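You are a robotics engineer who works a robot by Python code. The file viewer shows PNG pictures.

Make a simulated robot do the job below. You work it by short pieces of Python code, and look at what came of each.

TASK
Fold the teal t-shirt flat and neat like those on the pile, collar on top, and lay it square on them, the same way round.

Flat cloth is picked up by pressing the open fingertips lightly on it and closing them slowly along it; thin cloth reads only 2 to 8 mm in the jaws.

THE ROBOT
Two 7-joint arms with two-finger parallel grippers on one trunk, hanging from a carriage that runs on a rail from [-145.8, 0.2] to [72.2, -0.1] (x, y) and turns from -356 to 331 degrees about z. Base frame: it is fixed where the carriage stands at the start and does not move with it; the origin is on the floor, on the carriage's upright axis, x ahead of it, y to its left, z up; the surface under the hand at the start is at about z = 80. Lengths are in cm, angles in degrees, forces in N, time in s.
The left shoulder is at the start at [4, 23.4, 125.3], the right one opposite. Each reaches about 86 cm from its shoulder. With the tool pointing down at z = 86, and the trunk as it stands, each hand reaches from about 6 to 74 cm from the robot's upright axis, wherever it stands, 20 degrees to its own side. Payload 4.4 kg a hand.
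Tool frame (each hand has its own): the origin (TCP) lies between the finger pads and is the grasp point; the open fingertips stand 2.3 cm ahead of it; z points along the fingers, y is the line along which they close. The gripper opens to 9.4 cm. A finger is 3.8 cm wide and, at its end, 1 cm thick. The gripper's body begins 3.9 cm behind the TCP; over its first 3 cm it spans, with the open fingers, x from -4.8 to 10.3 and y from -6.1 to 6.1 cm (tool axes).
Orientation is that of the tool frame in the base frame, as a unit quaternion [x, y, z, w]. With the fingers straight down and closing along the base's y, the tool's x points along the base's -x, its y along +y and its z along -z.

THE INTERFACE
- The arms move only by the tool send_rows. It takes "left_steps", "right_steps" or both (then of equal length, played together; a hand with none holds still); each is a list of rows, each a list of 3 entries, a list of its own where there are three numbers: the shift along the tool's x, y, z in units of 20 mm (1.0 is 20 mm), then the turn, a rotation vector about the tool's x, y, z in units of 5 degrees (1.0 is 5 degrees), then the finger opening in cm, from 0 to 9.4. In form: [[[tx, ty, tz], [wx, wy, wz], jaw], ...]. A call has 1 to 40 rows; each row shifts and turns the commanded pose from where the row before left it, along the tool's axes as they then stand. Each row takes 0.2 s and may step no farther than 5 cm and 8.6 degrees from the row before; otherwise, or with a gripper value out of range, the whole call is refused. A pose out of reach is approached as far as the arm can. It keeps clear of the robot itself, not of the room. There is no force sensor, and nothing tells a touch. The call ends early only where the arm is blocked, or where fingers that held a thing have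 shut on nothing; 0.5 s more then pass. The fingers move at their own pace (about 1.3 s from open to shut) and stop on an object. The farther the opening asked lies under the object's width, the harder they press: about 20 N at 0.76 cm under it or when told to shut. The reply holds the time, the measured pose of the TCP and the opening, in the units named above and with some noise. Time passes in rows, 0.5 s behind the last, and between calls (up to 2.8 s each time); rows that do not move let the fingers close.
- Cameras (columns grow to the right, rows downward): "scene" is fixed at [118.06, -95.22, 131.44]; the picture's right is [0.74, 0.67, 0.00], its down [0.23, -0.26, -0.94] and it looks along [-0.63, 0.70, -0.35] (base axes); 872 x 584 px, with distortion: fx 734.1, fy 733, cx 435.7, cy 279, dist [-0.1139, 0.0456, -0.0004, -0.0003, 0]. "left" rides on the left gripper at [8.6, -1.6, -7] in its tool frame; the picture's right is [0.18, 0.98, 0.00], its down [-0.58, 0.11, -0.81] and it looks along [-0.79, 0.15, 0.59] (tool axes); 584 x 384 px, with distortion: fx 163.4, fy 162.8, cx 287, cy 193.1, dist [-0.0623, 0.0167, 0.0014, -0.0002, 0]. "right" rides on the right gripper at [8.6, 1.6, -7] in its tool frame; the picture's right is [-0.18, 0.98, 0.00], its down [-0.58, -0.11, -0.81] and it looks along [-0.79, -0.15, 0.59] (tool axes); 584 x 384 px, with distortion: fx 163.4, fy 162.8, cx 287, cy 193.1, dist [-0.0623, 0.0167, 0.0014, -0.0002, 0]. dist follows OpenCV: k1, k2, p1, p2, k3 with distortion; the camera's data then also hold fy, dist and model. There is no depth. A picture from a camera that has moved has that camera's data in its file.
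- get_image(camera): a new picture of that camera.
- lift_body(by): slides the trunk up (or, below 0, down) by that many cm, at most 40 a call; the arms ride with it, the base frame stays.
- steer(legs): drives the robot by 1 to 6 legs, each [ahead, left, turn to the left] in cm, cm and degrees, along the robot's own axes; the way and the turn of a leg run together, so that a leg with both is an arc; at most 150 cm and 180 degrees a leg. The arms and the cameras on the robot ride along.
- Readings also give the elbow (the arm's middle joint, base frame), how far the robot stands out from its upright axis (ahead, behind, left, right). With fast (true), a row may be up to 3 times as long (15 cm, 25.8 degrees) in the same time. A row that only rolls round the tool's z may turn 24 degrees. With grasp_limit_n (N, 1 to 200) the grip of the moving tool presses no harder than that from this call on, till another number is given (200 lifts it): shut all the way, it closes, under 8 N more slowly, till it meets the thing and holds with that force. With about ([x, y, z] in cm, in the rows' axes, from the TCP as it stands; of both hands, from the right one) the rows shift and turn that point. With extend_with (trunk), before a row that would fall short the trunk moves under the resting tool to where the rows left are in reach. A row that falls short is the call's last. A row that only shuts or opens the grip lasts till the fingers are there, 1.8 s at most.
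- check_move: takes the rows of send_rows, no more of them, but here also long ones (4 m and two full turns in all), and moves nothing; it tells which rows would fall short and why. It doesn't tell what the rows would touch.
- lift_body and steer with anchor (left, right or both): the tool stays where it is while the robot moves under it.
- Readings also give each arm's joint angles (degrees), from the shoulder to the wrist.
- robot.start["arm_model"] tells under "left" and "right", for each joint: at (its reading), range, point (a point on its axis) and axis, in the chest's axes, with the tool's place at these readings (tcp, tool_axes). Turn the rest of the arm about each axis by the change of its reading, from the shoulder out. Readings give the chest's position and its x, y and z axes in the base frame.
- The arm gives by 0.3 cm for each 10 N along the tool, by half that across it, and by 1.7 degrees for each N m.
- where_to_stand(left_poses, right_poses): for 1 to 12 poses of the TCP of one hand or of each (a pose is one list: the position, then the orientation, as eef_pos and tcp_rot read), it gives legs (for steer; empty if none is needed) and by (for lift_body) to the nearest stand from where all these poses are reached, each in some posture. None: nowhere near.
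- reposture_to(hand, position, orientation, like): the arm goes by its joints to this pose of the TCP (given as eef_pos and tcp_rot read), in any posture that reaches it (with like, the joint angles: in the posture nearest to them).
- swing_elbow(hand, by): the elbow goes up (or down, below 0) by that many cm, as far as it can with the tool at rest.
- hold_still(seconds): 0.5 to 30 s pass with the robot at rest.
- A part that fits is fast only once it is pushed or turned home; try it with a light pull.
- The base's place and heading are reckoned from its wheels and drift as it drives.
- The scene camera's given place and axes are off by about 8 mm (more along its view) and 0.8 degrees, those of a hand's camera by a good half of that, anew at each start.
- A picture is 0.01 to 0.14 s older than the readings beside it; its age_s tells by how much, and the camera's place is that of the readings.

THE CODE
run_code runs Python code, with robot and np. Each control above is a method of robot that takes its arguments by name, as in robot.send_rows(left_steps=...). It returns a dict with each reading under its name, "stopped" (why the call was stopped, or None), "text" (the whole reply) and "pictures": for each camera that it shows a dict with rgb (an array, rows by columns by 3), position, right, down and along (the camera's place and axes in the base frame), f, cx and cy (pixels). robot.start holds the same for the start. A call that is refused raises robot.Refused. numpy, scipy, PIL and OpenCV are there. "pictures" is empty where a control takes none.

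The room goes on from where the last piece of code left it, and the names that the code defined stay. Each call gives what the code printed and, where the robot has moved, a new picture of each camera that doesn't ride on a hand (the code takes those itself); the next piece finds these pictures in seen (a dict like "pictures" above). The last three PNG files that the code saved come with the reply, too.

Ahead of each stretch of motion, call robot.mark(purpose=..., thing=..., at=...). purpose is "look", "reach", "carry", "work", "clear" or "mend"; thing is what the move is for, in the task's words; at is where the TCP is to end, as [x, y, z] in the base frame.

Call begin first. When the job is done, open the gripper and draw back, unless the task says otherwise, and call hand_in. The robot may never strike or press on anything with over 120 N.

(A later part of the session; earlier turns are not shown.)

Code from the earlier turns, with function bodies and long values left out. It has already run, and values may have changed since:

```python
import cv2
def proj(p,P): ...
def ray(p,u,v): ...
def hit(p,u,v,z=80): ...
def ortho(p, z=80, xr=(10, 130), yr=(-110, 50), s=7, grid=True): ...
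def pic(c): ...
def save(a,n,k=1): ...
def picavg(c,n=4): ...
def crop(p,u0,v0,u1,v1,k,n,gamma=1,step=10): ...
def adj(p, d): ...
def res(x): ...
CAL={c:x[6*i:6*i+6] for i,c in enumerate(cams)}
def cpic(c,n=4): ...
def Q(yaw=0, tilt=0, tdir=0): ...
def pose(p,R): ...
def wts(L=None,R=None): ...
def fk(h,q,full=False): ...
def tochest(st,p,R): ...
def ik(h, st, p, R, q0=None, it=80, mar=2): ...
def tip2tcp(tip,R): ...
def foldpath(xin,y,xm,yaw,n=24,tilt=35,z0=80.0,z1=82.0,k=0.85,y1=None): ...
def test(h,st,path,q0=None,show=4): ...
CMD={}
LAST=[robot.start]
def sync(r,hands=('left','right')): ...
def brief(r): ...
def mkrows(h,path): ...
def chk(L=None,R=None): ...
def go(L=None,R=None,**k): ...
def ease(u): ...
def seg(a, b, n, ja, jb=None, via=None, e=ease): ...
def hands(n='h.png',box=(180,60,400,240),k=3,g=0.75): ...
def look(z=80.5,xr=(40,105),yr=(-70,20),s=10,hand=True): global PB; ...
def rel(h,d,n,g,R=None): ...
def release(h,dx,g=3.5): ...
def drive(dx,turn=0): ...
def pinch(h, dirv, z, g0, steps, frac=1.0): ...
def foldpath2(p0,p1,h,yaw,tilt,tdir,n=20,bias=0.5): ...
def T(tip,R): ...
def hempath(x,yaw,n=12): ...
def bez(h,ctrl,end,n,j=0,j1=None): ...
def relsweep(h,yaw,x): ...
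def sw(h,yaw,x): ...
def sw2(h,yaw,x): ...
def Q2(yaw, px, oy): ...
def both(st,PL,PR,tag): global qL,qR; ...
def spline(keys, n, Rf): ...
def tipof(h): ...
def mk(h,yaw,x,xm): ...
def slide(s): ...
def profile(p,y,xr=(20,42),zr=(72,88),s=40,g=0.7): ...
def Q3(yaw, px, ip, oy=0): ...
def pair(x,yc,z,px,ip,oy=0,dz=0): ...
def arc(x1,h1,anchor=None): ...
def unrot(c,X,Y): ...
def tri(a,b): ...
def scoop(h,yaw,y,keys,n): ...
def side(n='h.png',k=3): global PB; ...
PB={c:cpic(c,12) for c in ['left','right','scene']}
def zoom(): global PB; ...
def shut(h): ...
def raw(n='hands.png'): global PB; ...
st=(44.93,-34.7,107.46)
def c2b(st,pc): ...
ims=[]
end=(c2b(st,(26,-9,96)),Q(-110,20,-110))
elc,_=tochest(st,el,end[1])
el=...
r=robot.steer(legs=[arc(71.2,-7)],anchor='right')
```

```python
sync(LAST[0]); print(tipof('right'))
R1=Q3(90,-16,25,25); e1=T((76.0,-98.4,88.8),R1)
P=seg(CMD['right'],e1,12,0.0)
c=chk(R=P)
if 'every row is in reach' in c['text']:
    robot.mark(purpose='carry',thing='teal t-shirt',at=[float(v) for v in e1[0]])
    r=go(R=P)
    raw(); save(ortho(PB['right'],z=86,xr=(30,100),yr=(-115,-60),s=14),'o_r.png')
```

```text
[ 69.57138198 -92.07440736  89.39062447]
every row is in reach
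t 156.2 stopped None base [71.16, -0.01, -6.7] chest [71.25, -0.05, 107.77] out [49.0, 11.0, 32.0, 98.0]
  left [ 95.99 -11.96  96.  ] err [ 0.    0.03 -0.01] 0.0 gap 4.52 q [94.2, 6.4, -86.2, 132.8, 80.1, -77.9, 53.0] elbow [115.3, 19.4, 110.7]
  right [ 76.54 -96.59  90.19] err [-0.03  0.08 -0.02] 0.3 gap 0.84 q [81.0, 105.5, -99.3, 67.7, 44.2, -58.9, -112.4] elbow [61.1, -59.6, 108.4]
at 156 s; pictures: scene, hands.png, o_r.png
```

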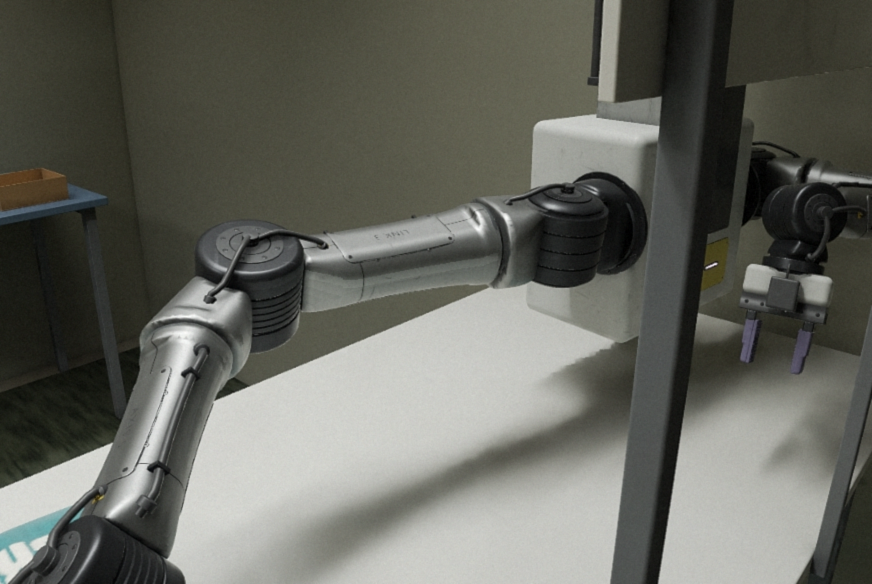

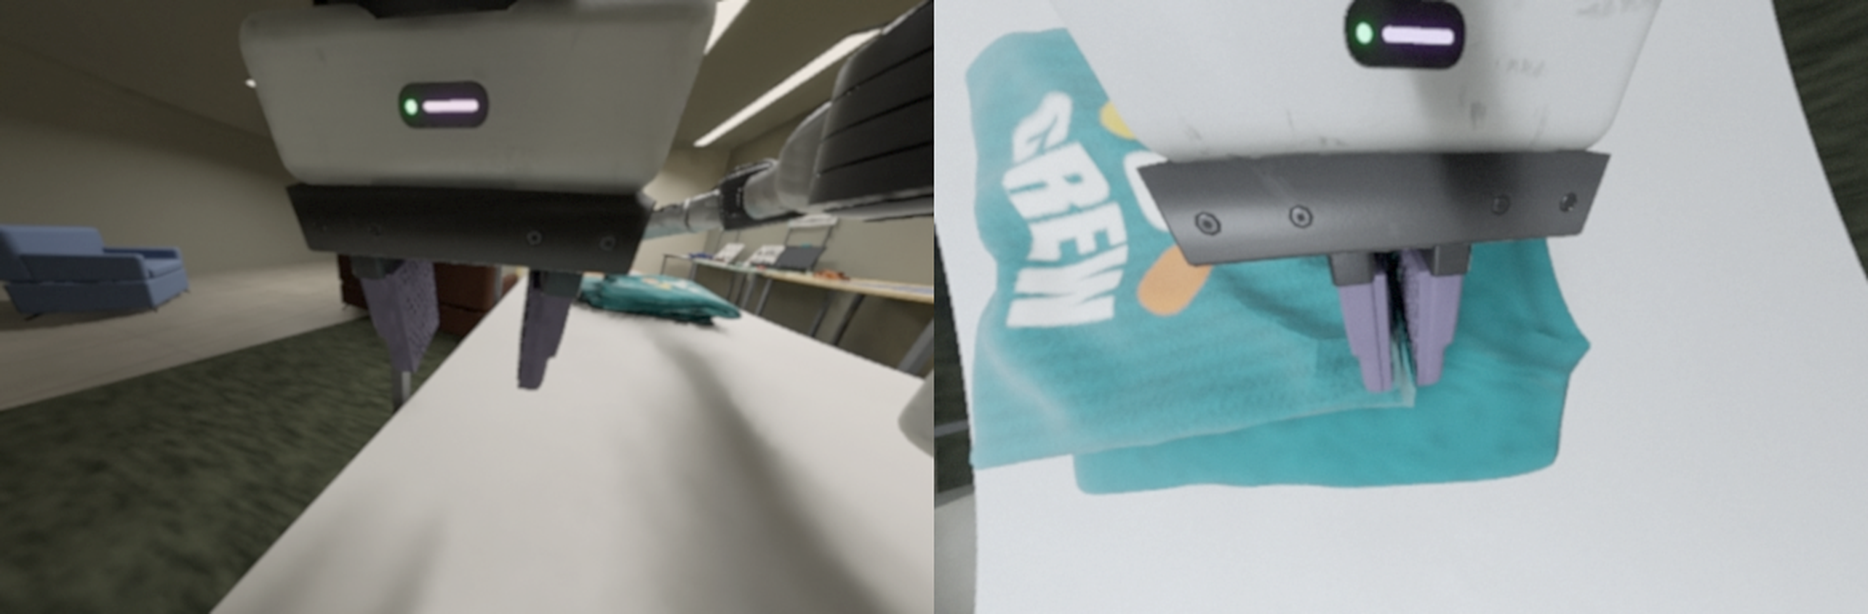

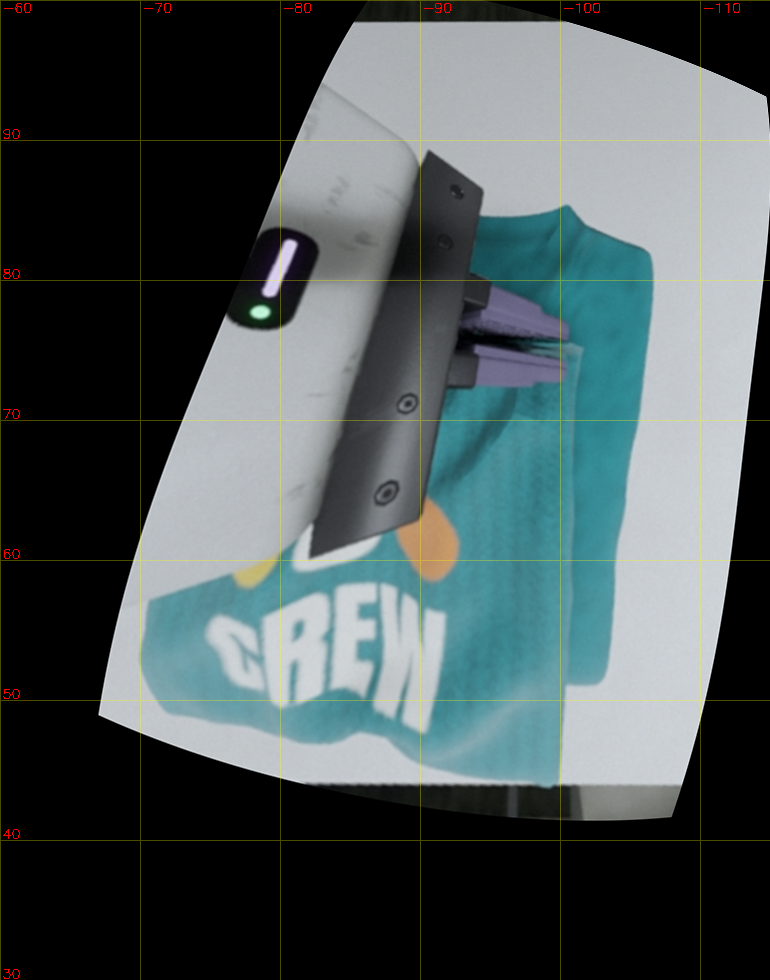

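```python
p=cpic('left',12)
a=p['rgb'][::-1,::-1]
save((255*(cv2.resize(a[155:215,350:480],None,fx=10,fy=10,interpolation=cv2.INTER_CUBIC)/255.)**0.65).astype(np.uint8),'l.png')
p=cpic('scene',6); save((255*(cv2.resize(p['rgb'][464:584,0:220],None,fx=5,fy=5,interpolation=cv2.INTER_CUBIC)/255.)**0.8).astype(np.uint8),'s.png')
p=cpic('right',10); a=p['rgb'][::-1,::-1]
save(cv2.resize(a[0:330,0:430],None,fx=3.2,fy=3.2,interpolation=cv2.INTER_CUBIC),'r.png')
```

```text
at 156 s; pictures: l.png, s.png, r.png
```

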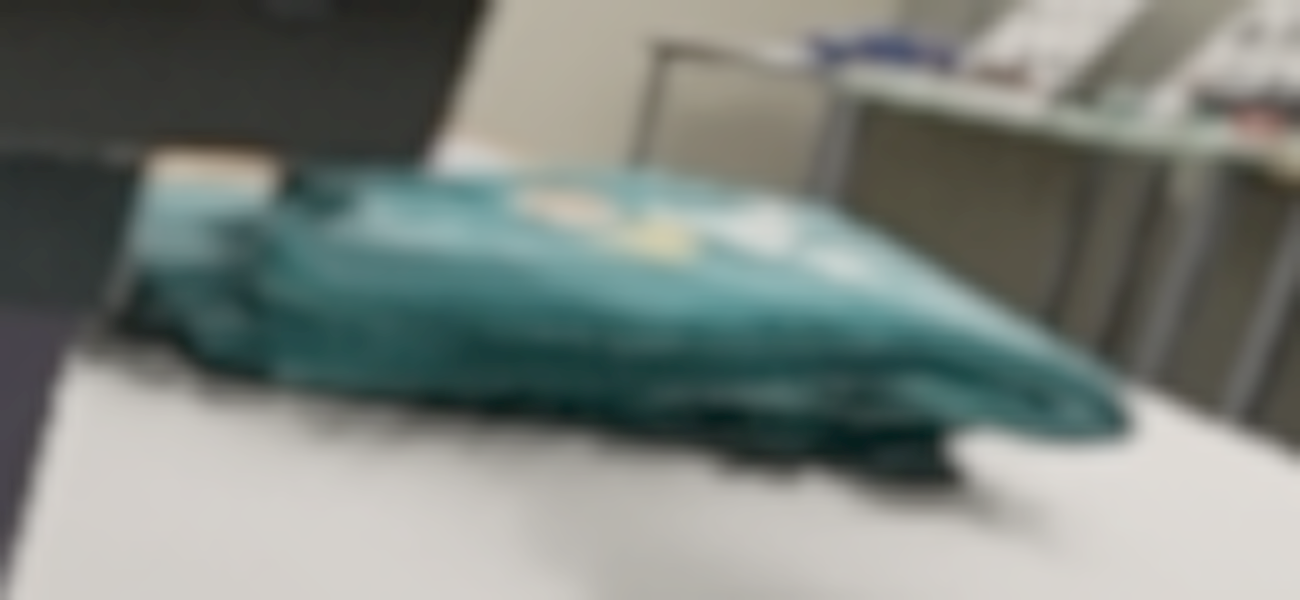

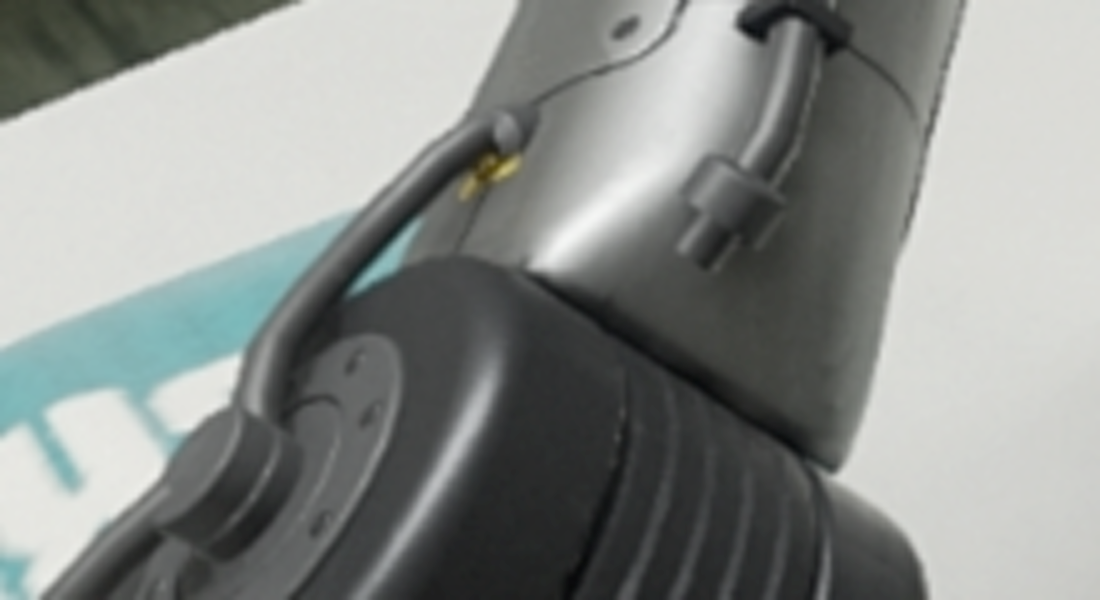

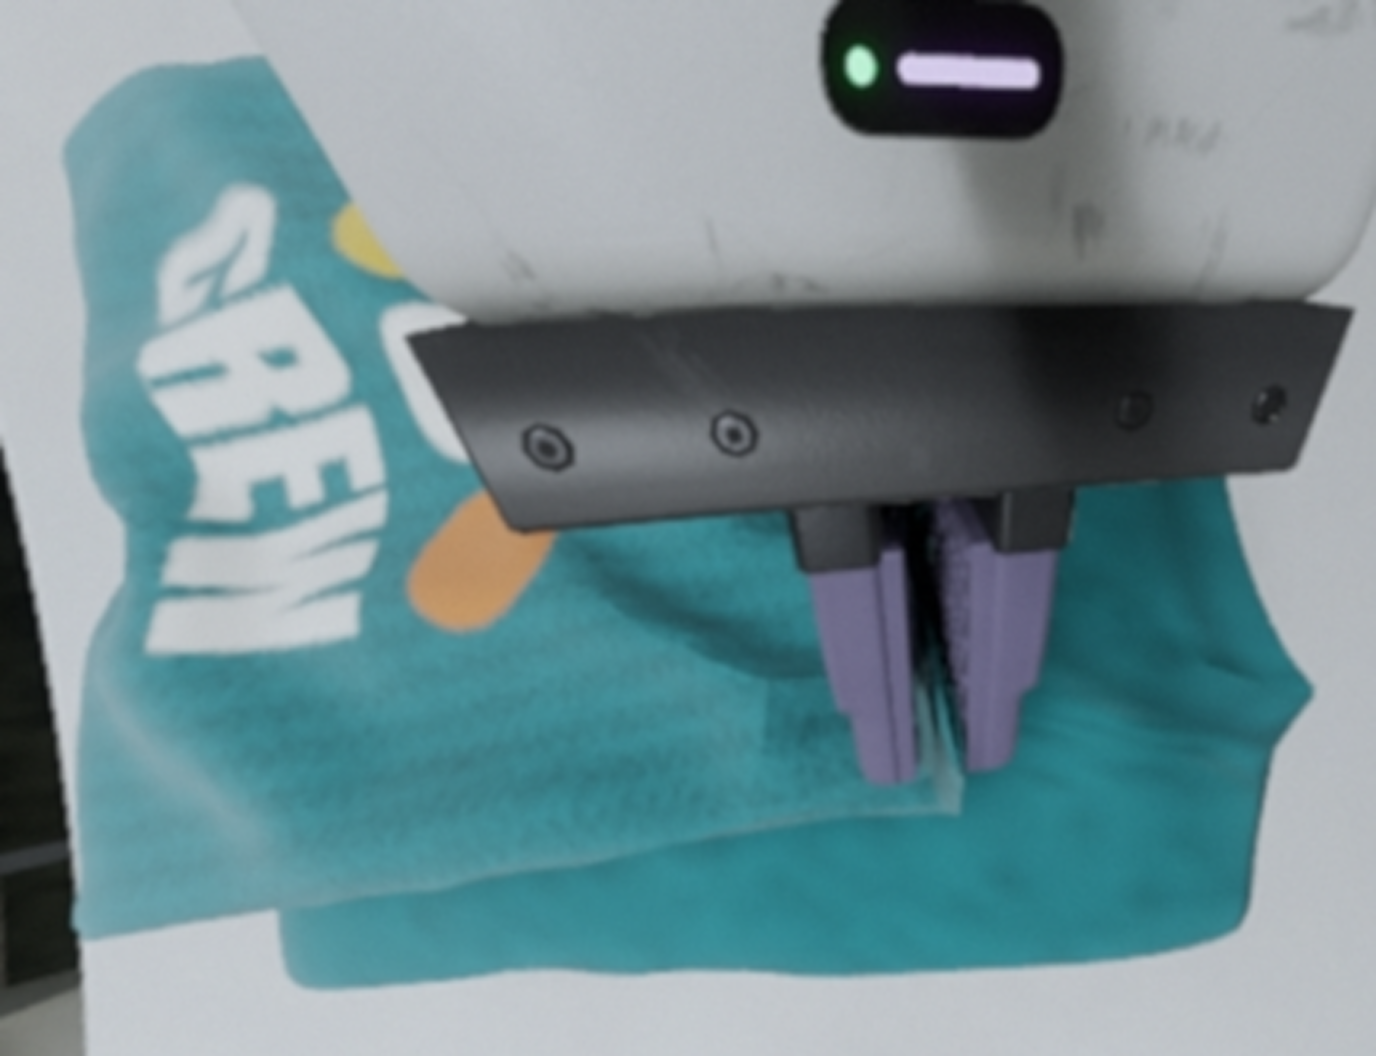

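```python
R2=Q3(90,-20,25,25); e2=T((80.6,-103.6,88.0),R2)
P=seg(CMD['right'],e2,11,0.0)
c=chk(R=P)
if 'every row is in reach' in c['text']:
    robot.mark(purpose='carry',thing='teal t-shirt',at=[float(v) for v in e2[0]])
    r=go(R=P)
    raw(); save(ortho(PB['right'],z=86,xr=(30,100),yr=(-115,-60),s=14),'o_r.png')
    p=cpic('left',12); a=p['rgb'][::-1,::-1]
    save((255*(cv2.resize(a[155:215,350:480],None,fx=10,fy=10,interpolation=cv2.INTER_CUBIC)/255.)**0.65).astype(np.uint8),'l.png')
```

```text
every row is in reach
t 158.7 stopped None base [71.16, -0.0, -6.7] chest [71.23, -0.08, 107.77] out [49.0, 9.0, 32.0, 103.0]
  left [ 95.96 -11.99  95.99] err [-0.03  0.   -0.02] 0.0 gap 4.52 q [94.2, 6.4, -86.2, 132.8, 80.0, -77.9, 53.0] elbow [115.3, 19.4, 110.7]
  right [  81.2  -101.78   89.56] err [-0.11  0.11  0.2 ] 0.4 gap 0.84 q [78.7, 88.5, -101.3, 40.1, 52.0, -53.8, -121.6] elbow [71.8, -61.3, 106.4]
at 159 s; pictures: scene, hands.png, o_r.png, l.png
```

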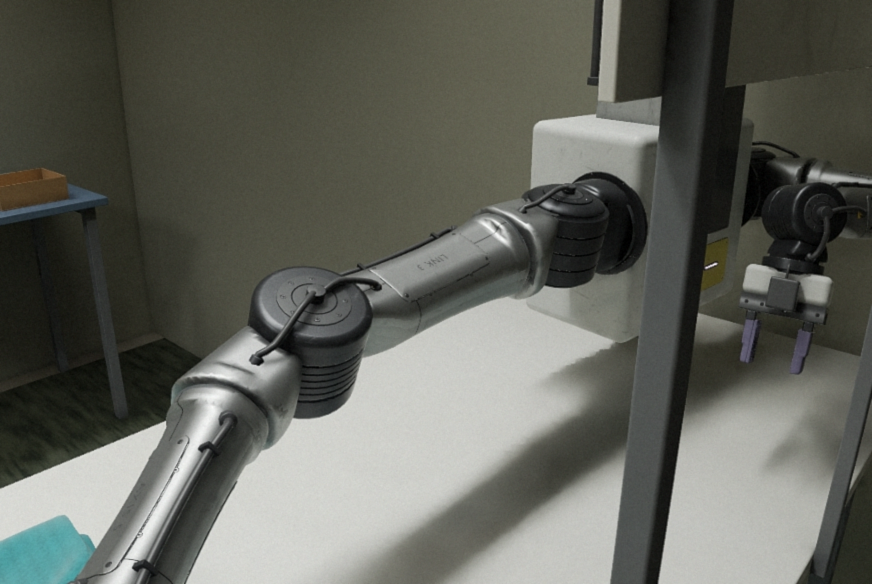

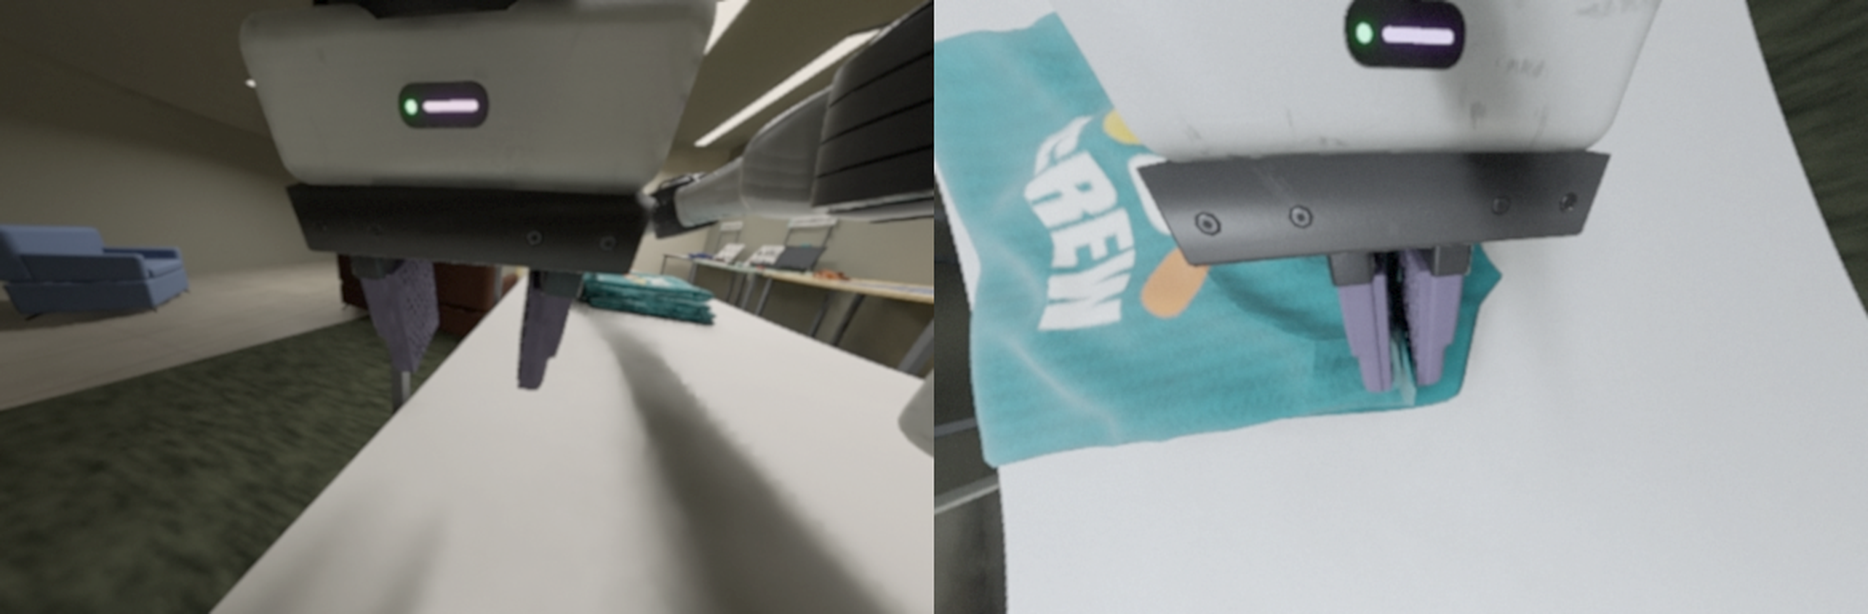

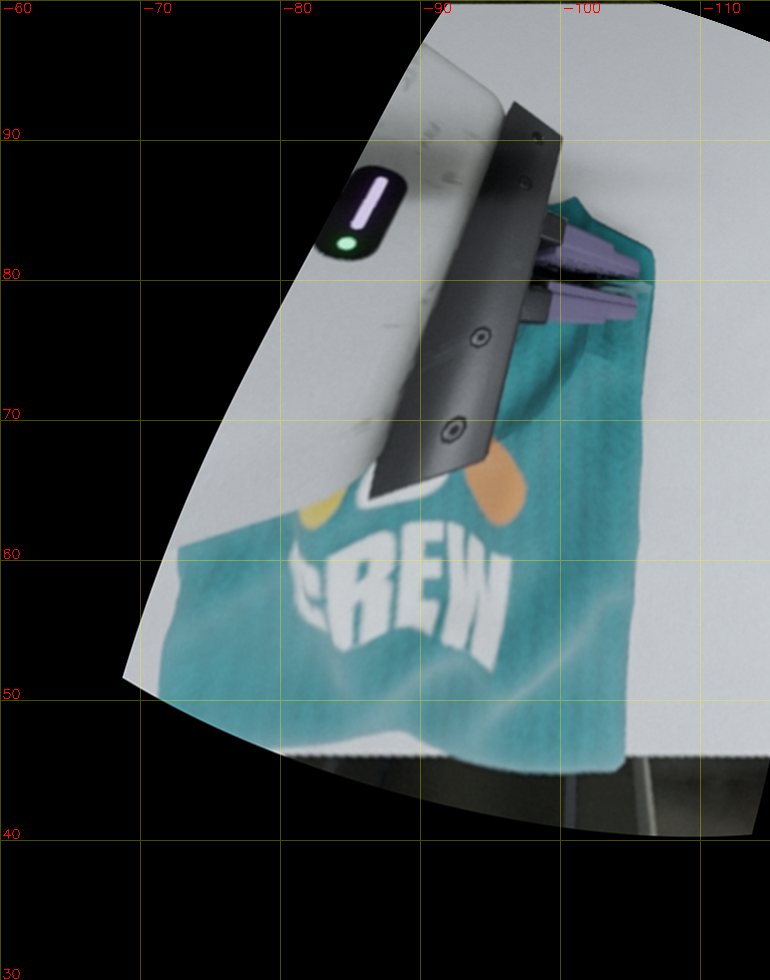

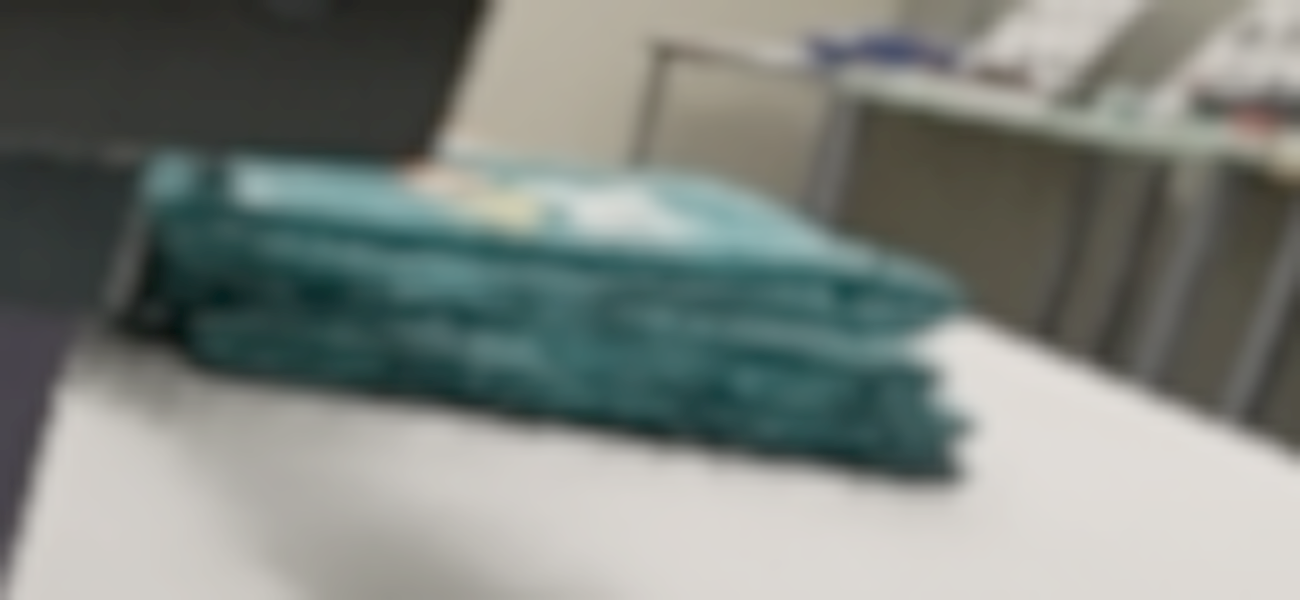

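```python
print(PB['right']['position'],PB['left']['position'])
PB['scene']=cpic('scene',8); PB['right']=cpic('right',10)
crop(PB['scene'],0,490,130,584,9,'s.png')
save(np.hstack([ortho(PB['right'],z=z,xr=(40,95),yr=(-112,-68),s=14) for z in (87,88.5)]),'o_r.png')
crop(PB['right'],400,80,584,384,4,'r.png')
```

```text
[  83.12284455 -101.98133299  100.04487648] [92.76428716 -1.11339755 99.82160644]
at 159 s; pictures: s.png, o_r.png, r.png
```

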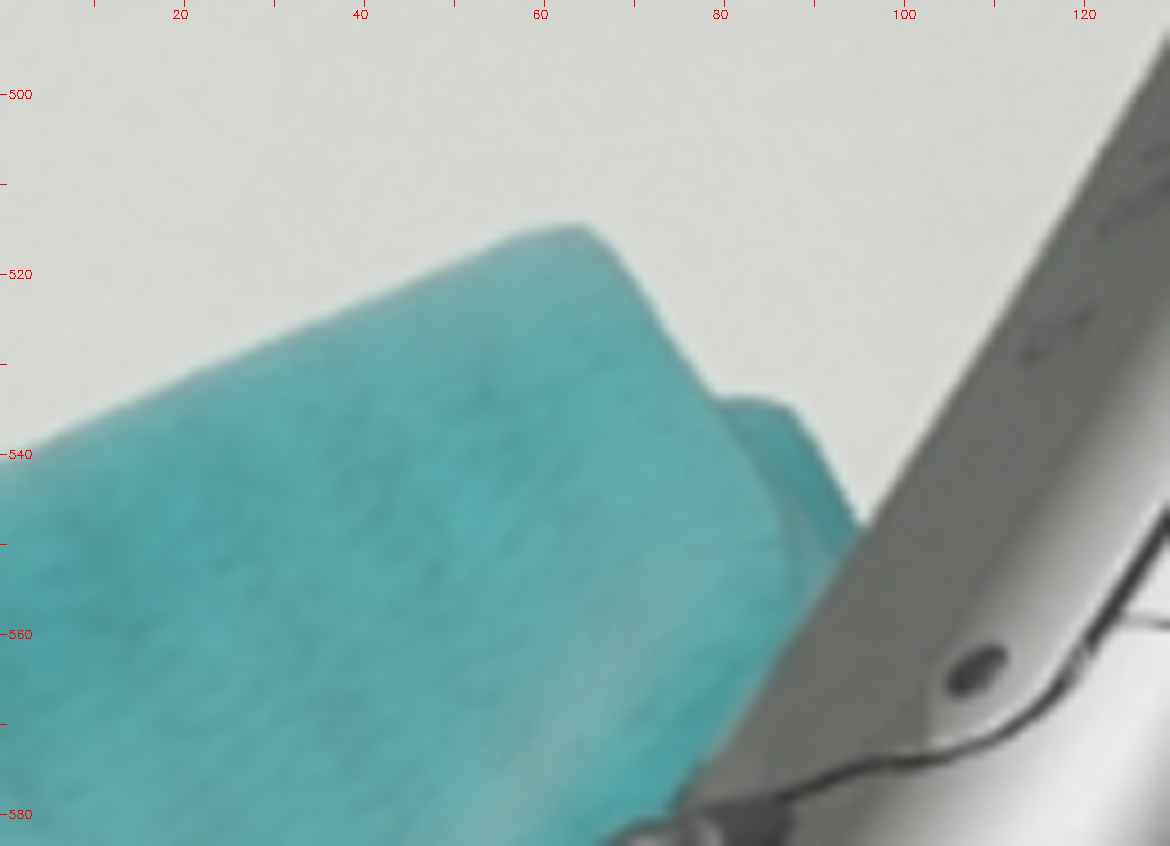

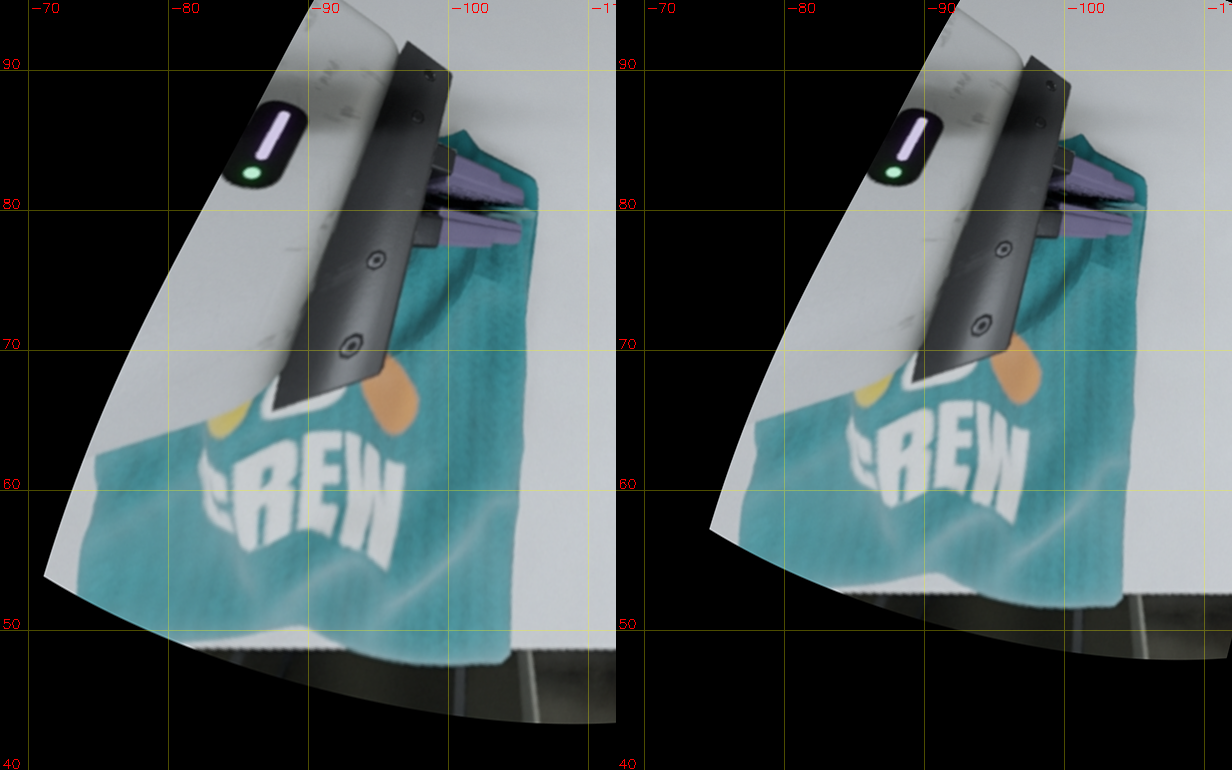

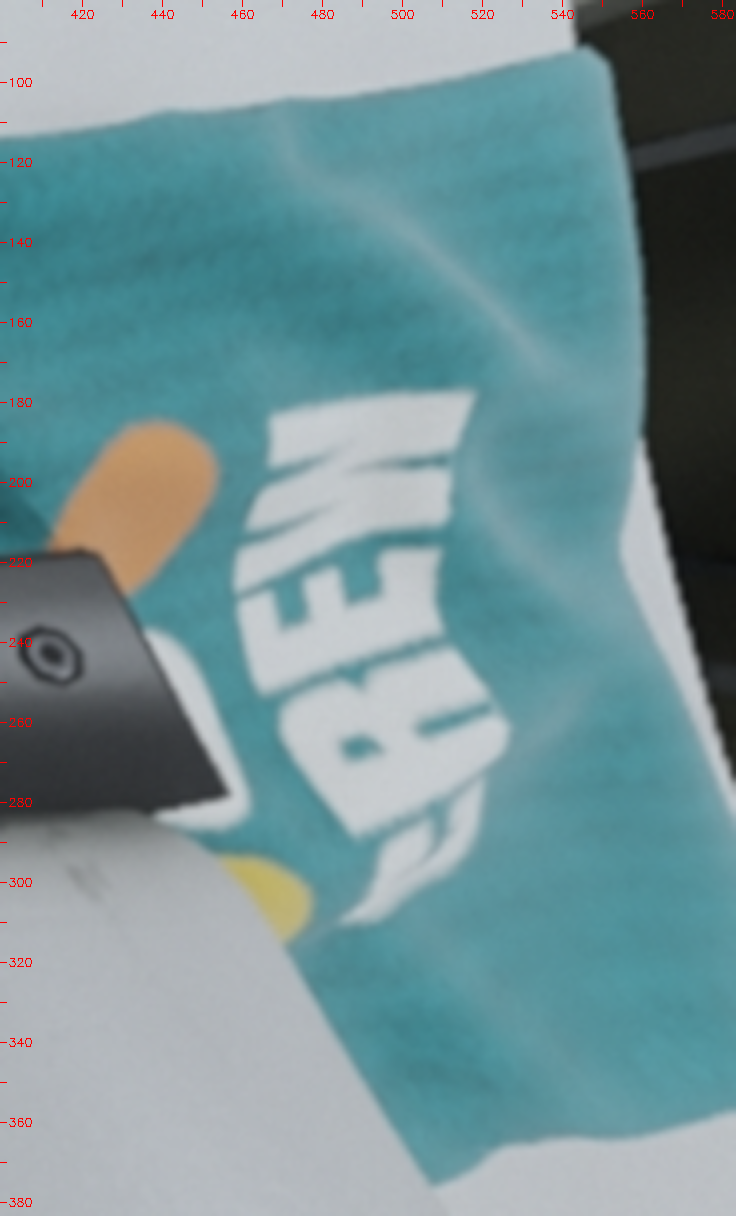

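```python
s0=robot.start['pictures']['scene']; s1=PB['scene']
a0=cv2.resize(s0['rgb'][490:584,0:130],None,fx=6,fy=6,interpolation=cv2.INTER_CUBIC); a1=cv2.resize(s1['rgb'][490:584,0:130],None,fx=6,fy=6,interpolation=cv2.INTER_CUBIC)
save(np.hstack([a0,cv2.addWeighted(a0,0.5,a1,0.5,0)]),'s.png')
for z in (86,86.5,87,87.5): print(z,hit(s1,66,514,z).round(1),hit(s1,0,540,z).round(1),hit(s1,79,534,z).round(1))
pl=cpic('left',16); crop(pl,104,169,234,229,10,'l.png',0.65,5)
ov=np.hstack([ortho(s1,z=87,xr=(40,75),yr=(-95,-65),s=20),ortho(adj(s0,CAL['scene']),z=85,xr=(40,75),yr=(-95,-65),s=20)]); save(ov,'o.png')
```

```text
86 [ 50.6 -76.9  86. ] [ 50.  -83.2  86. ] [ 54.6 -77.3  86. ]
86.5 [ 51.4 -77.1  86.5] [ 50.7 -83.3  86.5] [ 55.3 -77.5  86.5]
87 [ 52.1 -77.3  87. ] [ 51.5 -83.4  87. ] [ 56.  -77.7  87. ]
87.5 [ 52.8 -77.5  87.5] [ 52.2 -83.6  87.5] [ 56.7 -77.9  87.5]
at 159 s; pictures: s.png, l.png, o.png
```

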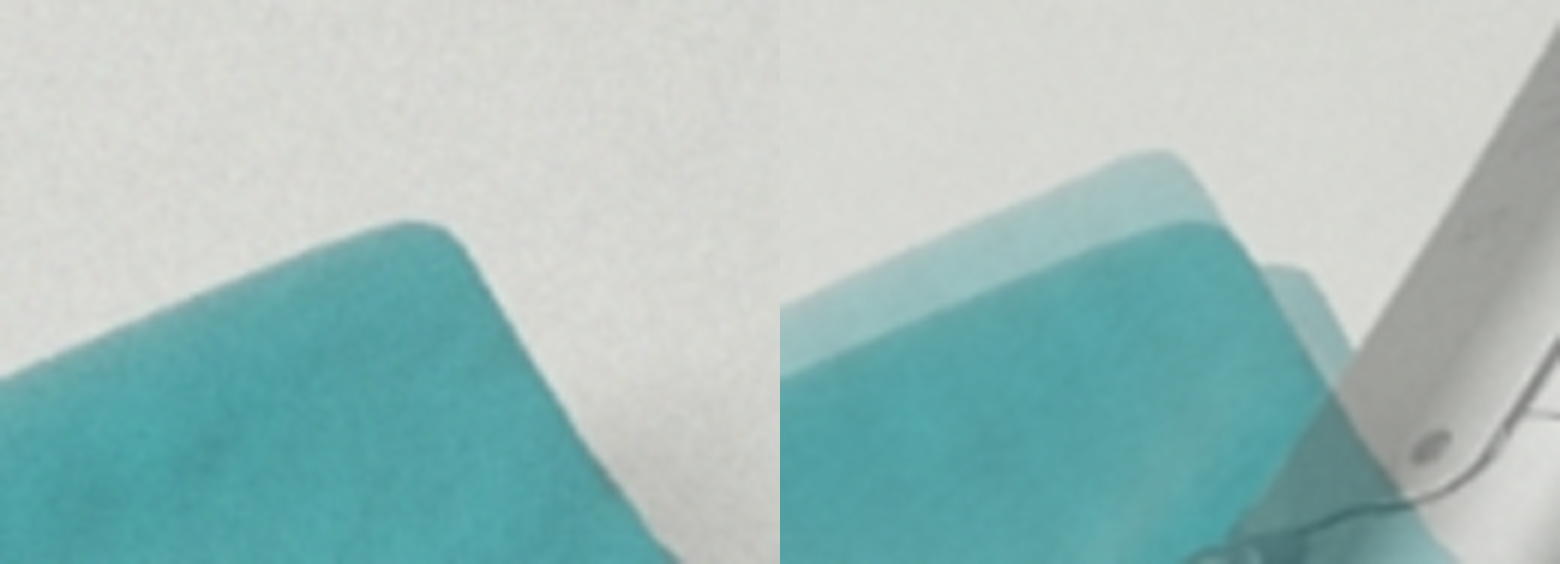

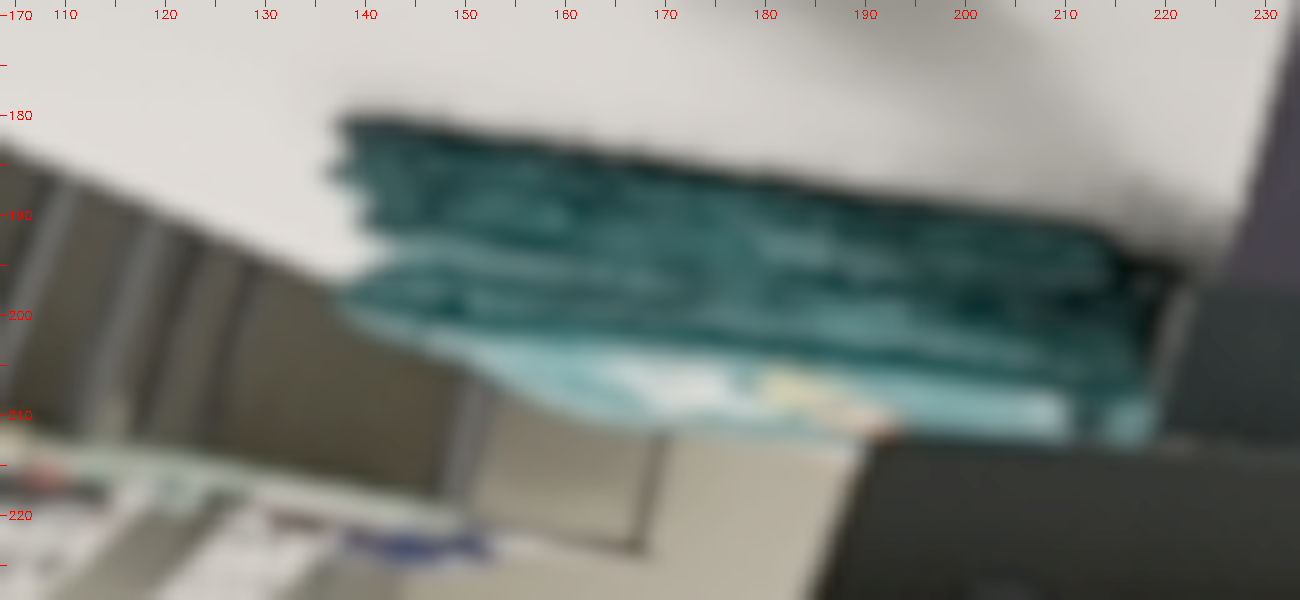

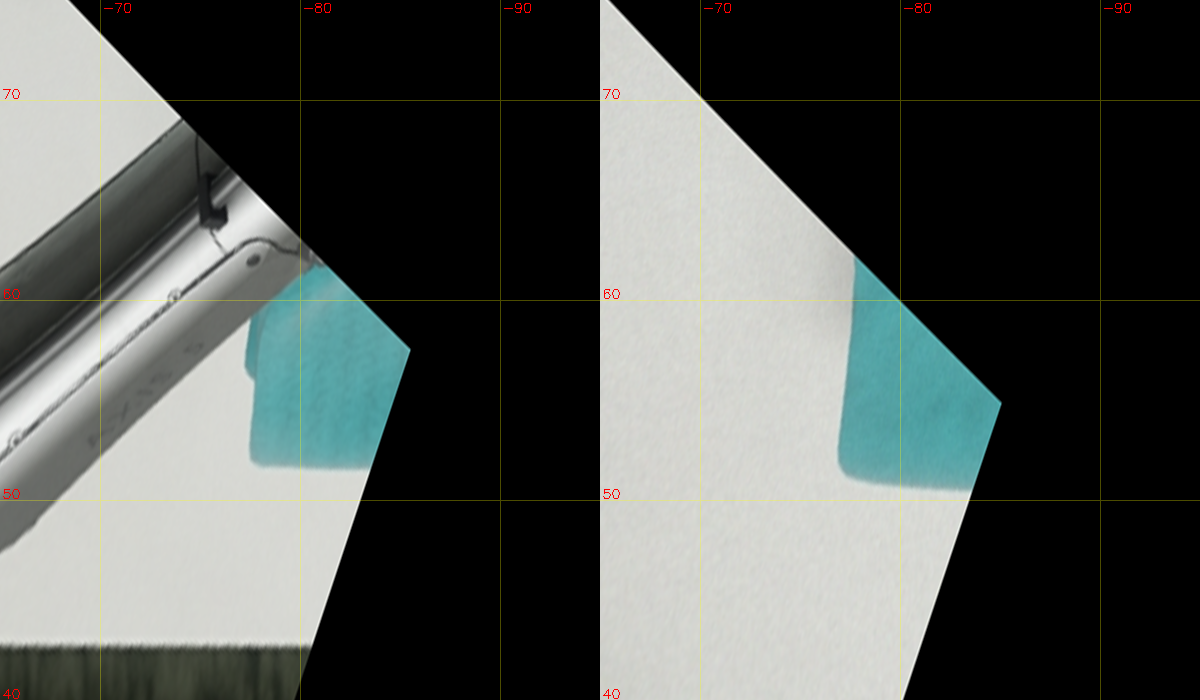

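```python
def tri2(a,b):
    X=tri(a,b); return X.round(1),[np.round(proj(p,X)-np.array(uv),1) for p,uv in (a,b)]
print('ours',tri2((s1,(66,515)),(pl,(137.5,198))))
s0c=adj(s0,CAL['scene'])
for uv in [(139.5,191),(136.5,186),(138,181)]:
    print(uv,'lobe',tri2((s1,(87,535)),(pl,uv)),'start corner',tri2((s0c,(74,528)),(pl,uv)))
for nm in ['PILEV','PV','PV2','PV3','PBr']:
    v=globals()[nm]; print(nm,[k for k in v.keys()][:4], v['position'] if 'position' in v else {k:v[k]['position'].round(0) for k in v})
```

```text
ours (array([ 53.7, -77.8,  87.7]), [array([0.6, 2.4]), array([-0.5,  0.4])])
(139.5, 191) lobe (array([ 54.3, -76.5,  85. ]), [array([0.5, 1.7]), array([-0.4,  0.3])]) start corner (array([ 53.5, -77.3,  85.2]), [array([2., 7.]), array([-1.6,  1.2])])
(136.5, 186) lobe (array([ 52.7, -76. ,  83.5]), [array([1.4, 4.7]), array([-1.2,  0.8])]) start corner (array([ 52. , -76.8,  83.7]), [array([ 2.9, 10. ]), array([-2.5,  1.7])])
(138, 181) lobe (array([ 52.3, -75.8,  82.1]), [array([ 4. , 12.6]), array([-3.2,  2.2])]) start corner (array([ 51.5, -76.6,  82.3]), [array([ 5.7, 17.9]), array([-4.5,  3.1])])
PILEV ['left', 'right', 'scene'] {'left': array([ 88., -51.,  97.]), 'right': array([ 50., -53.,  97.]), 'scene': array([118., -96., 132.])}
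PV ['left', 'right'] {'left': array([ 89., -42., 117.]), 'right': array([ 50., -42., 116.])}
PV2 ['left', 'right', 'scene'] {'left': array([ 23., -34., 112.]), 'right': array([ 22., -72., 118.]), 'scene': array([118., -96., 132.])}
PV3 ['position', 'right', 'down', 'along'] [ 47.95428444 -90.55114489 102.96256254]
PBr ['position', 'right', 'down', 'along'] [ 18.28629178 -71.60547359  80.68085828]
at 159 s; pictures: none, as the robot has not moved
```

```python
t0=tipof('right'); print(t0)
Rf=lambda px,ip,oy: Q3(90,px,ip,oy)
openrows=[(T((80.6,-103.6,87.9),R2)[0],R2,4.4)]*4
keys=[[0,80.6,-103.6,87.9,4.4,-20,25,25],[0.13,83.4,-103.3,88.3,4.4,-20,25,25],[0.27,86.2,-102.0,90.0,4.4,-19,25,25],[0.5,85.5,-94,97,4.4,-14,25,22],[1,73,-73,104,4.4,-4,25,15]]
P=openrows+spline(keys,20,Rf)
c=chk(R=P)
st=(71.2,-6.7,107.77); test('right',st,[(p,R) for p,R,j in P],LAST[0]['right_joint angles'],3)
for p,R,j in P: print((p+2.3*R.apply([0,0,1])).round(1),end=' ')
```

```text
[  80.6 -103.6   88. ]
every row is in reach
   right 0 [  81.3 -101.9   89.3] [  78.   88. -102.   39.   53.  -53. -122.] 0.0 [ 72. -61. 106.]
   right 3 [  81.3 -101.9   89.3] [  78.   88. -102.   39.   53.  -53. -122.] 0.0 [ 72. -61. 106.]
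   right 6 [  83.1 -101.8   89.5] [  79.   86. -101.   37.   53.  -54. -122.] 0.01 [ 74. -61. 106.]
   right 9 [  86.6 -100.7   90.8] [  82.   84. -100.   39.   49.  -58. -121.] 0.0 [ 75. -61. 106.]
   right 12 [ 86.4 -95.1  96.5] [  91.   97.  -93.   66.   41.  -74. -120.] 0.01 [ 67. -61. 108.]
   right 15 [ 84.4 -87.1 101.2] [  95.  108.  -86.   89.   43.  -88. -119.] 0.0 [ 60. -59. 107.]
   right 18 [ 79.7 -79.5 104.2] [  98.  119.  -80.  108.   48.  -97. -118.] 0.0 [ 53. -56. 106.]
   right 21 [ 75.  -73.6 105.5] [ 101.  128.  -75.  120.   54. -102. -119.] 0.0 [ 48. -52. 105.]
   right 23 [ 73.1 -71.5 105.8] [ 102.  132.  -74.  124.   56. -104. -119.] 0.02 [ 47. -51. 104.]
[  80.6 -103.6   87.9] [  80.6 -103.6   87.9] [  80.6 -103.6   87.9] [  80.6 -103.6   87.9] [  81.  -103.6   87.9] [  81.6 -103.6   88. ] [  82.4 -103.5   88.1] [  83.4 -103.3   88.3] [  84.6 -103.    88.7] [  85.9 -102.4   89.5] [  86.2 -101.5   90.6] [ 86.1 -99.5  92.6] [ 85.8 -96.8  95.1] [ 85.5 -94.   97. ] [ 84.9 -91.4  98.4] [ 84.  -88.7  99.6] [ 82.6 -86.1 100.8] [ 81.1 -83.5 101.8] [ 79.4 -81.1 102.6] [ 77.8 -78.8 103.2] [ 76.2 -76.8 103.6] [ 74.8 -75.1 103.8] [ 73.7 -73.8 103.9] [ 73. -73. 104.]
at 159 s; pictures: scene
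```

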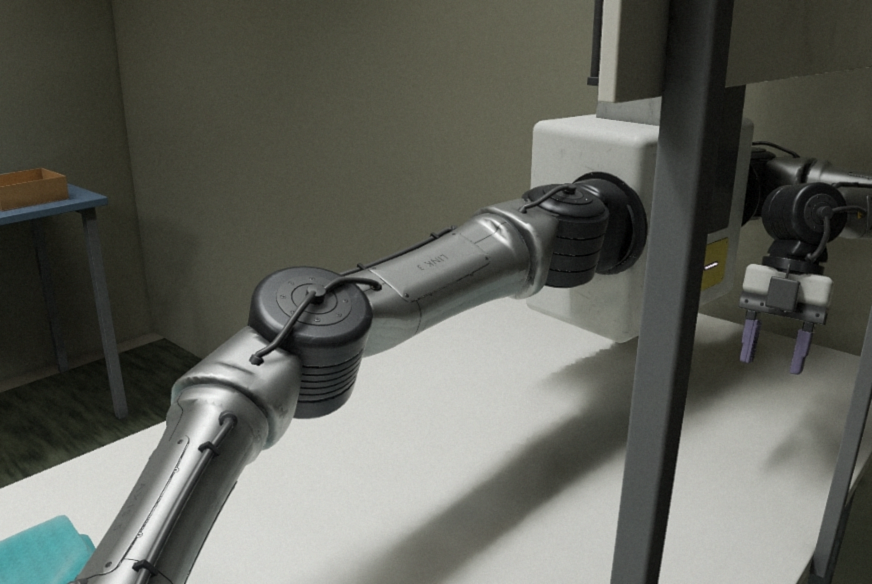

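```python
robot.mark(purpose='clear',thing='teal t-shirt',at=[81.3,-101.9,89.3])
r=go(R=openrows[:3])
raw(); p=cpic('right',8); a=p['rgb'][::-1,::-1]
save(cv2.resize(a[130:300,190:400],None,fx=5,fy=5,interpolation=cv2.INTER_CUBIC),'r.png')
```

```text
t 160.9 stopped None base [71.16, -0.0, -6.7] chest [71.27, -0.07, 107.77] out [49.0, 9.0, 32.0, 103.0]
  left [ 96.   -11.98  96.01] err [0.01 0.01 0.  ] 0.0 gap 4.52 q [94.2, 6.4, -86.2, 132.8, 80.1, -77.9, 53.0] elbow [115.3, 19.4, 110.7]
  right [  81.3  -101.86   89.27] err [-0.01  0.03  0.01] 0.4 gap 4.41 q [78.2, 88.3, -101.6, 39.5, 52.9, -52.9, -121.3] elbow [72.0, -61.3, 106.3]
at 161 s; pictures: scene, hands.png, r.png
```

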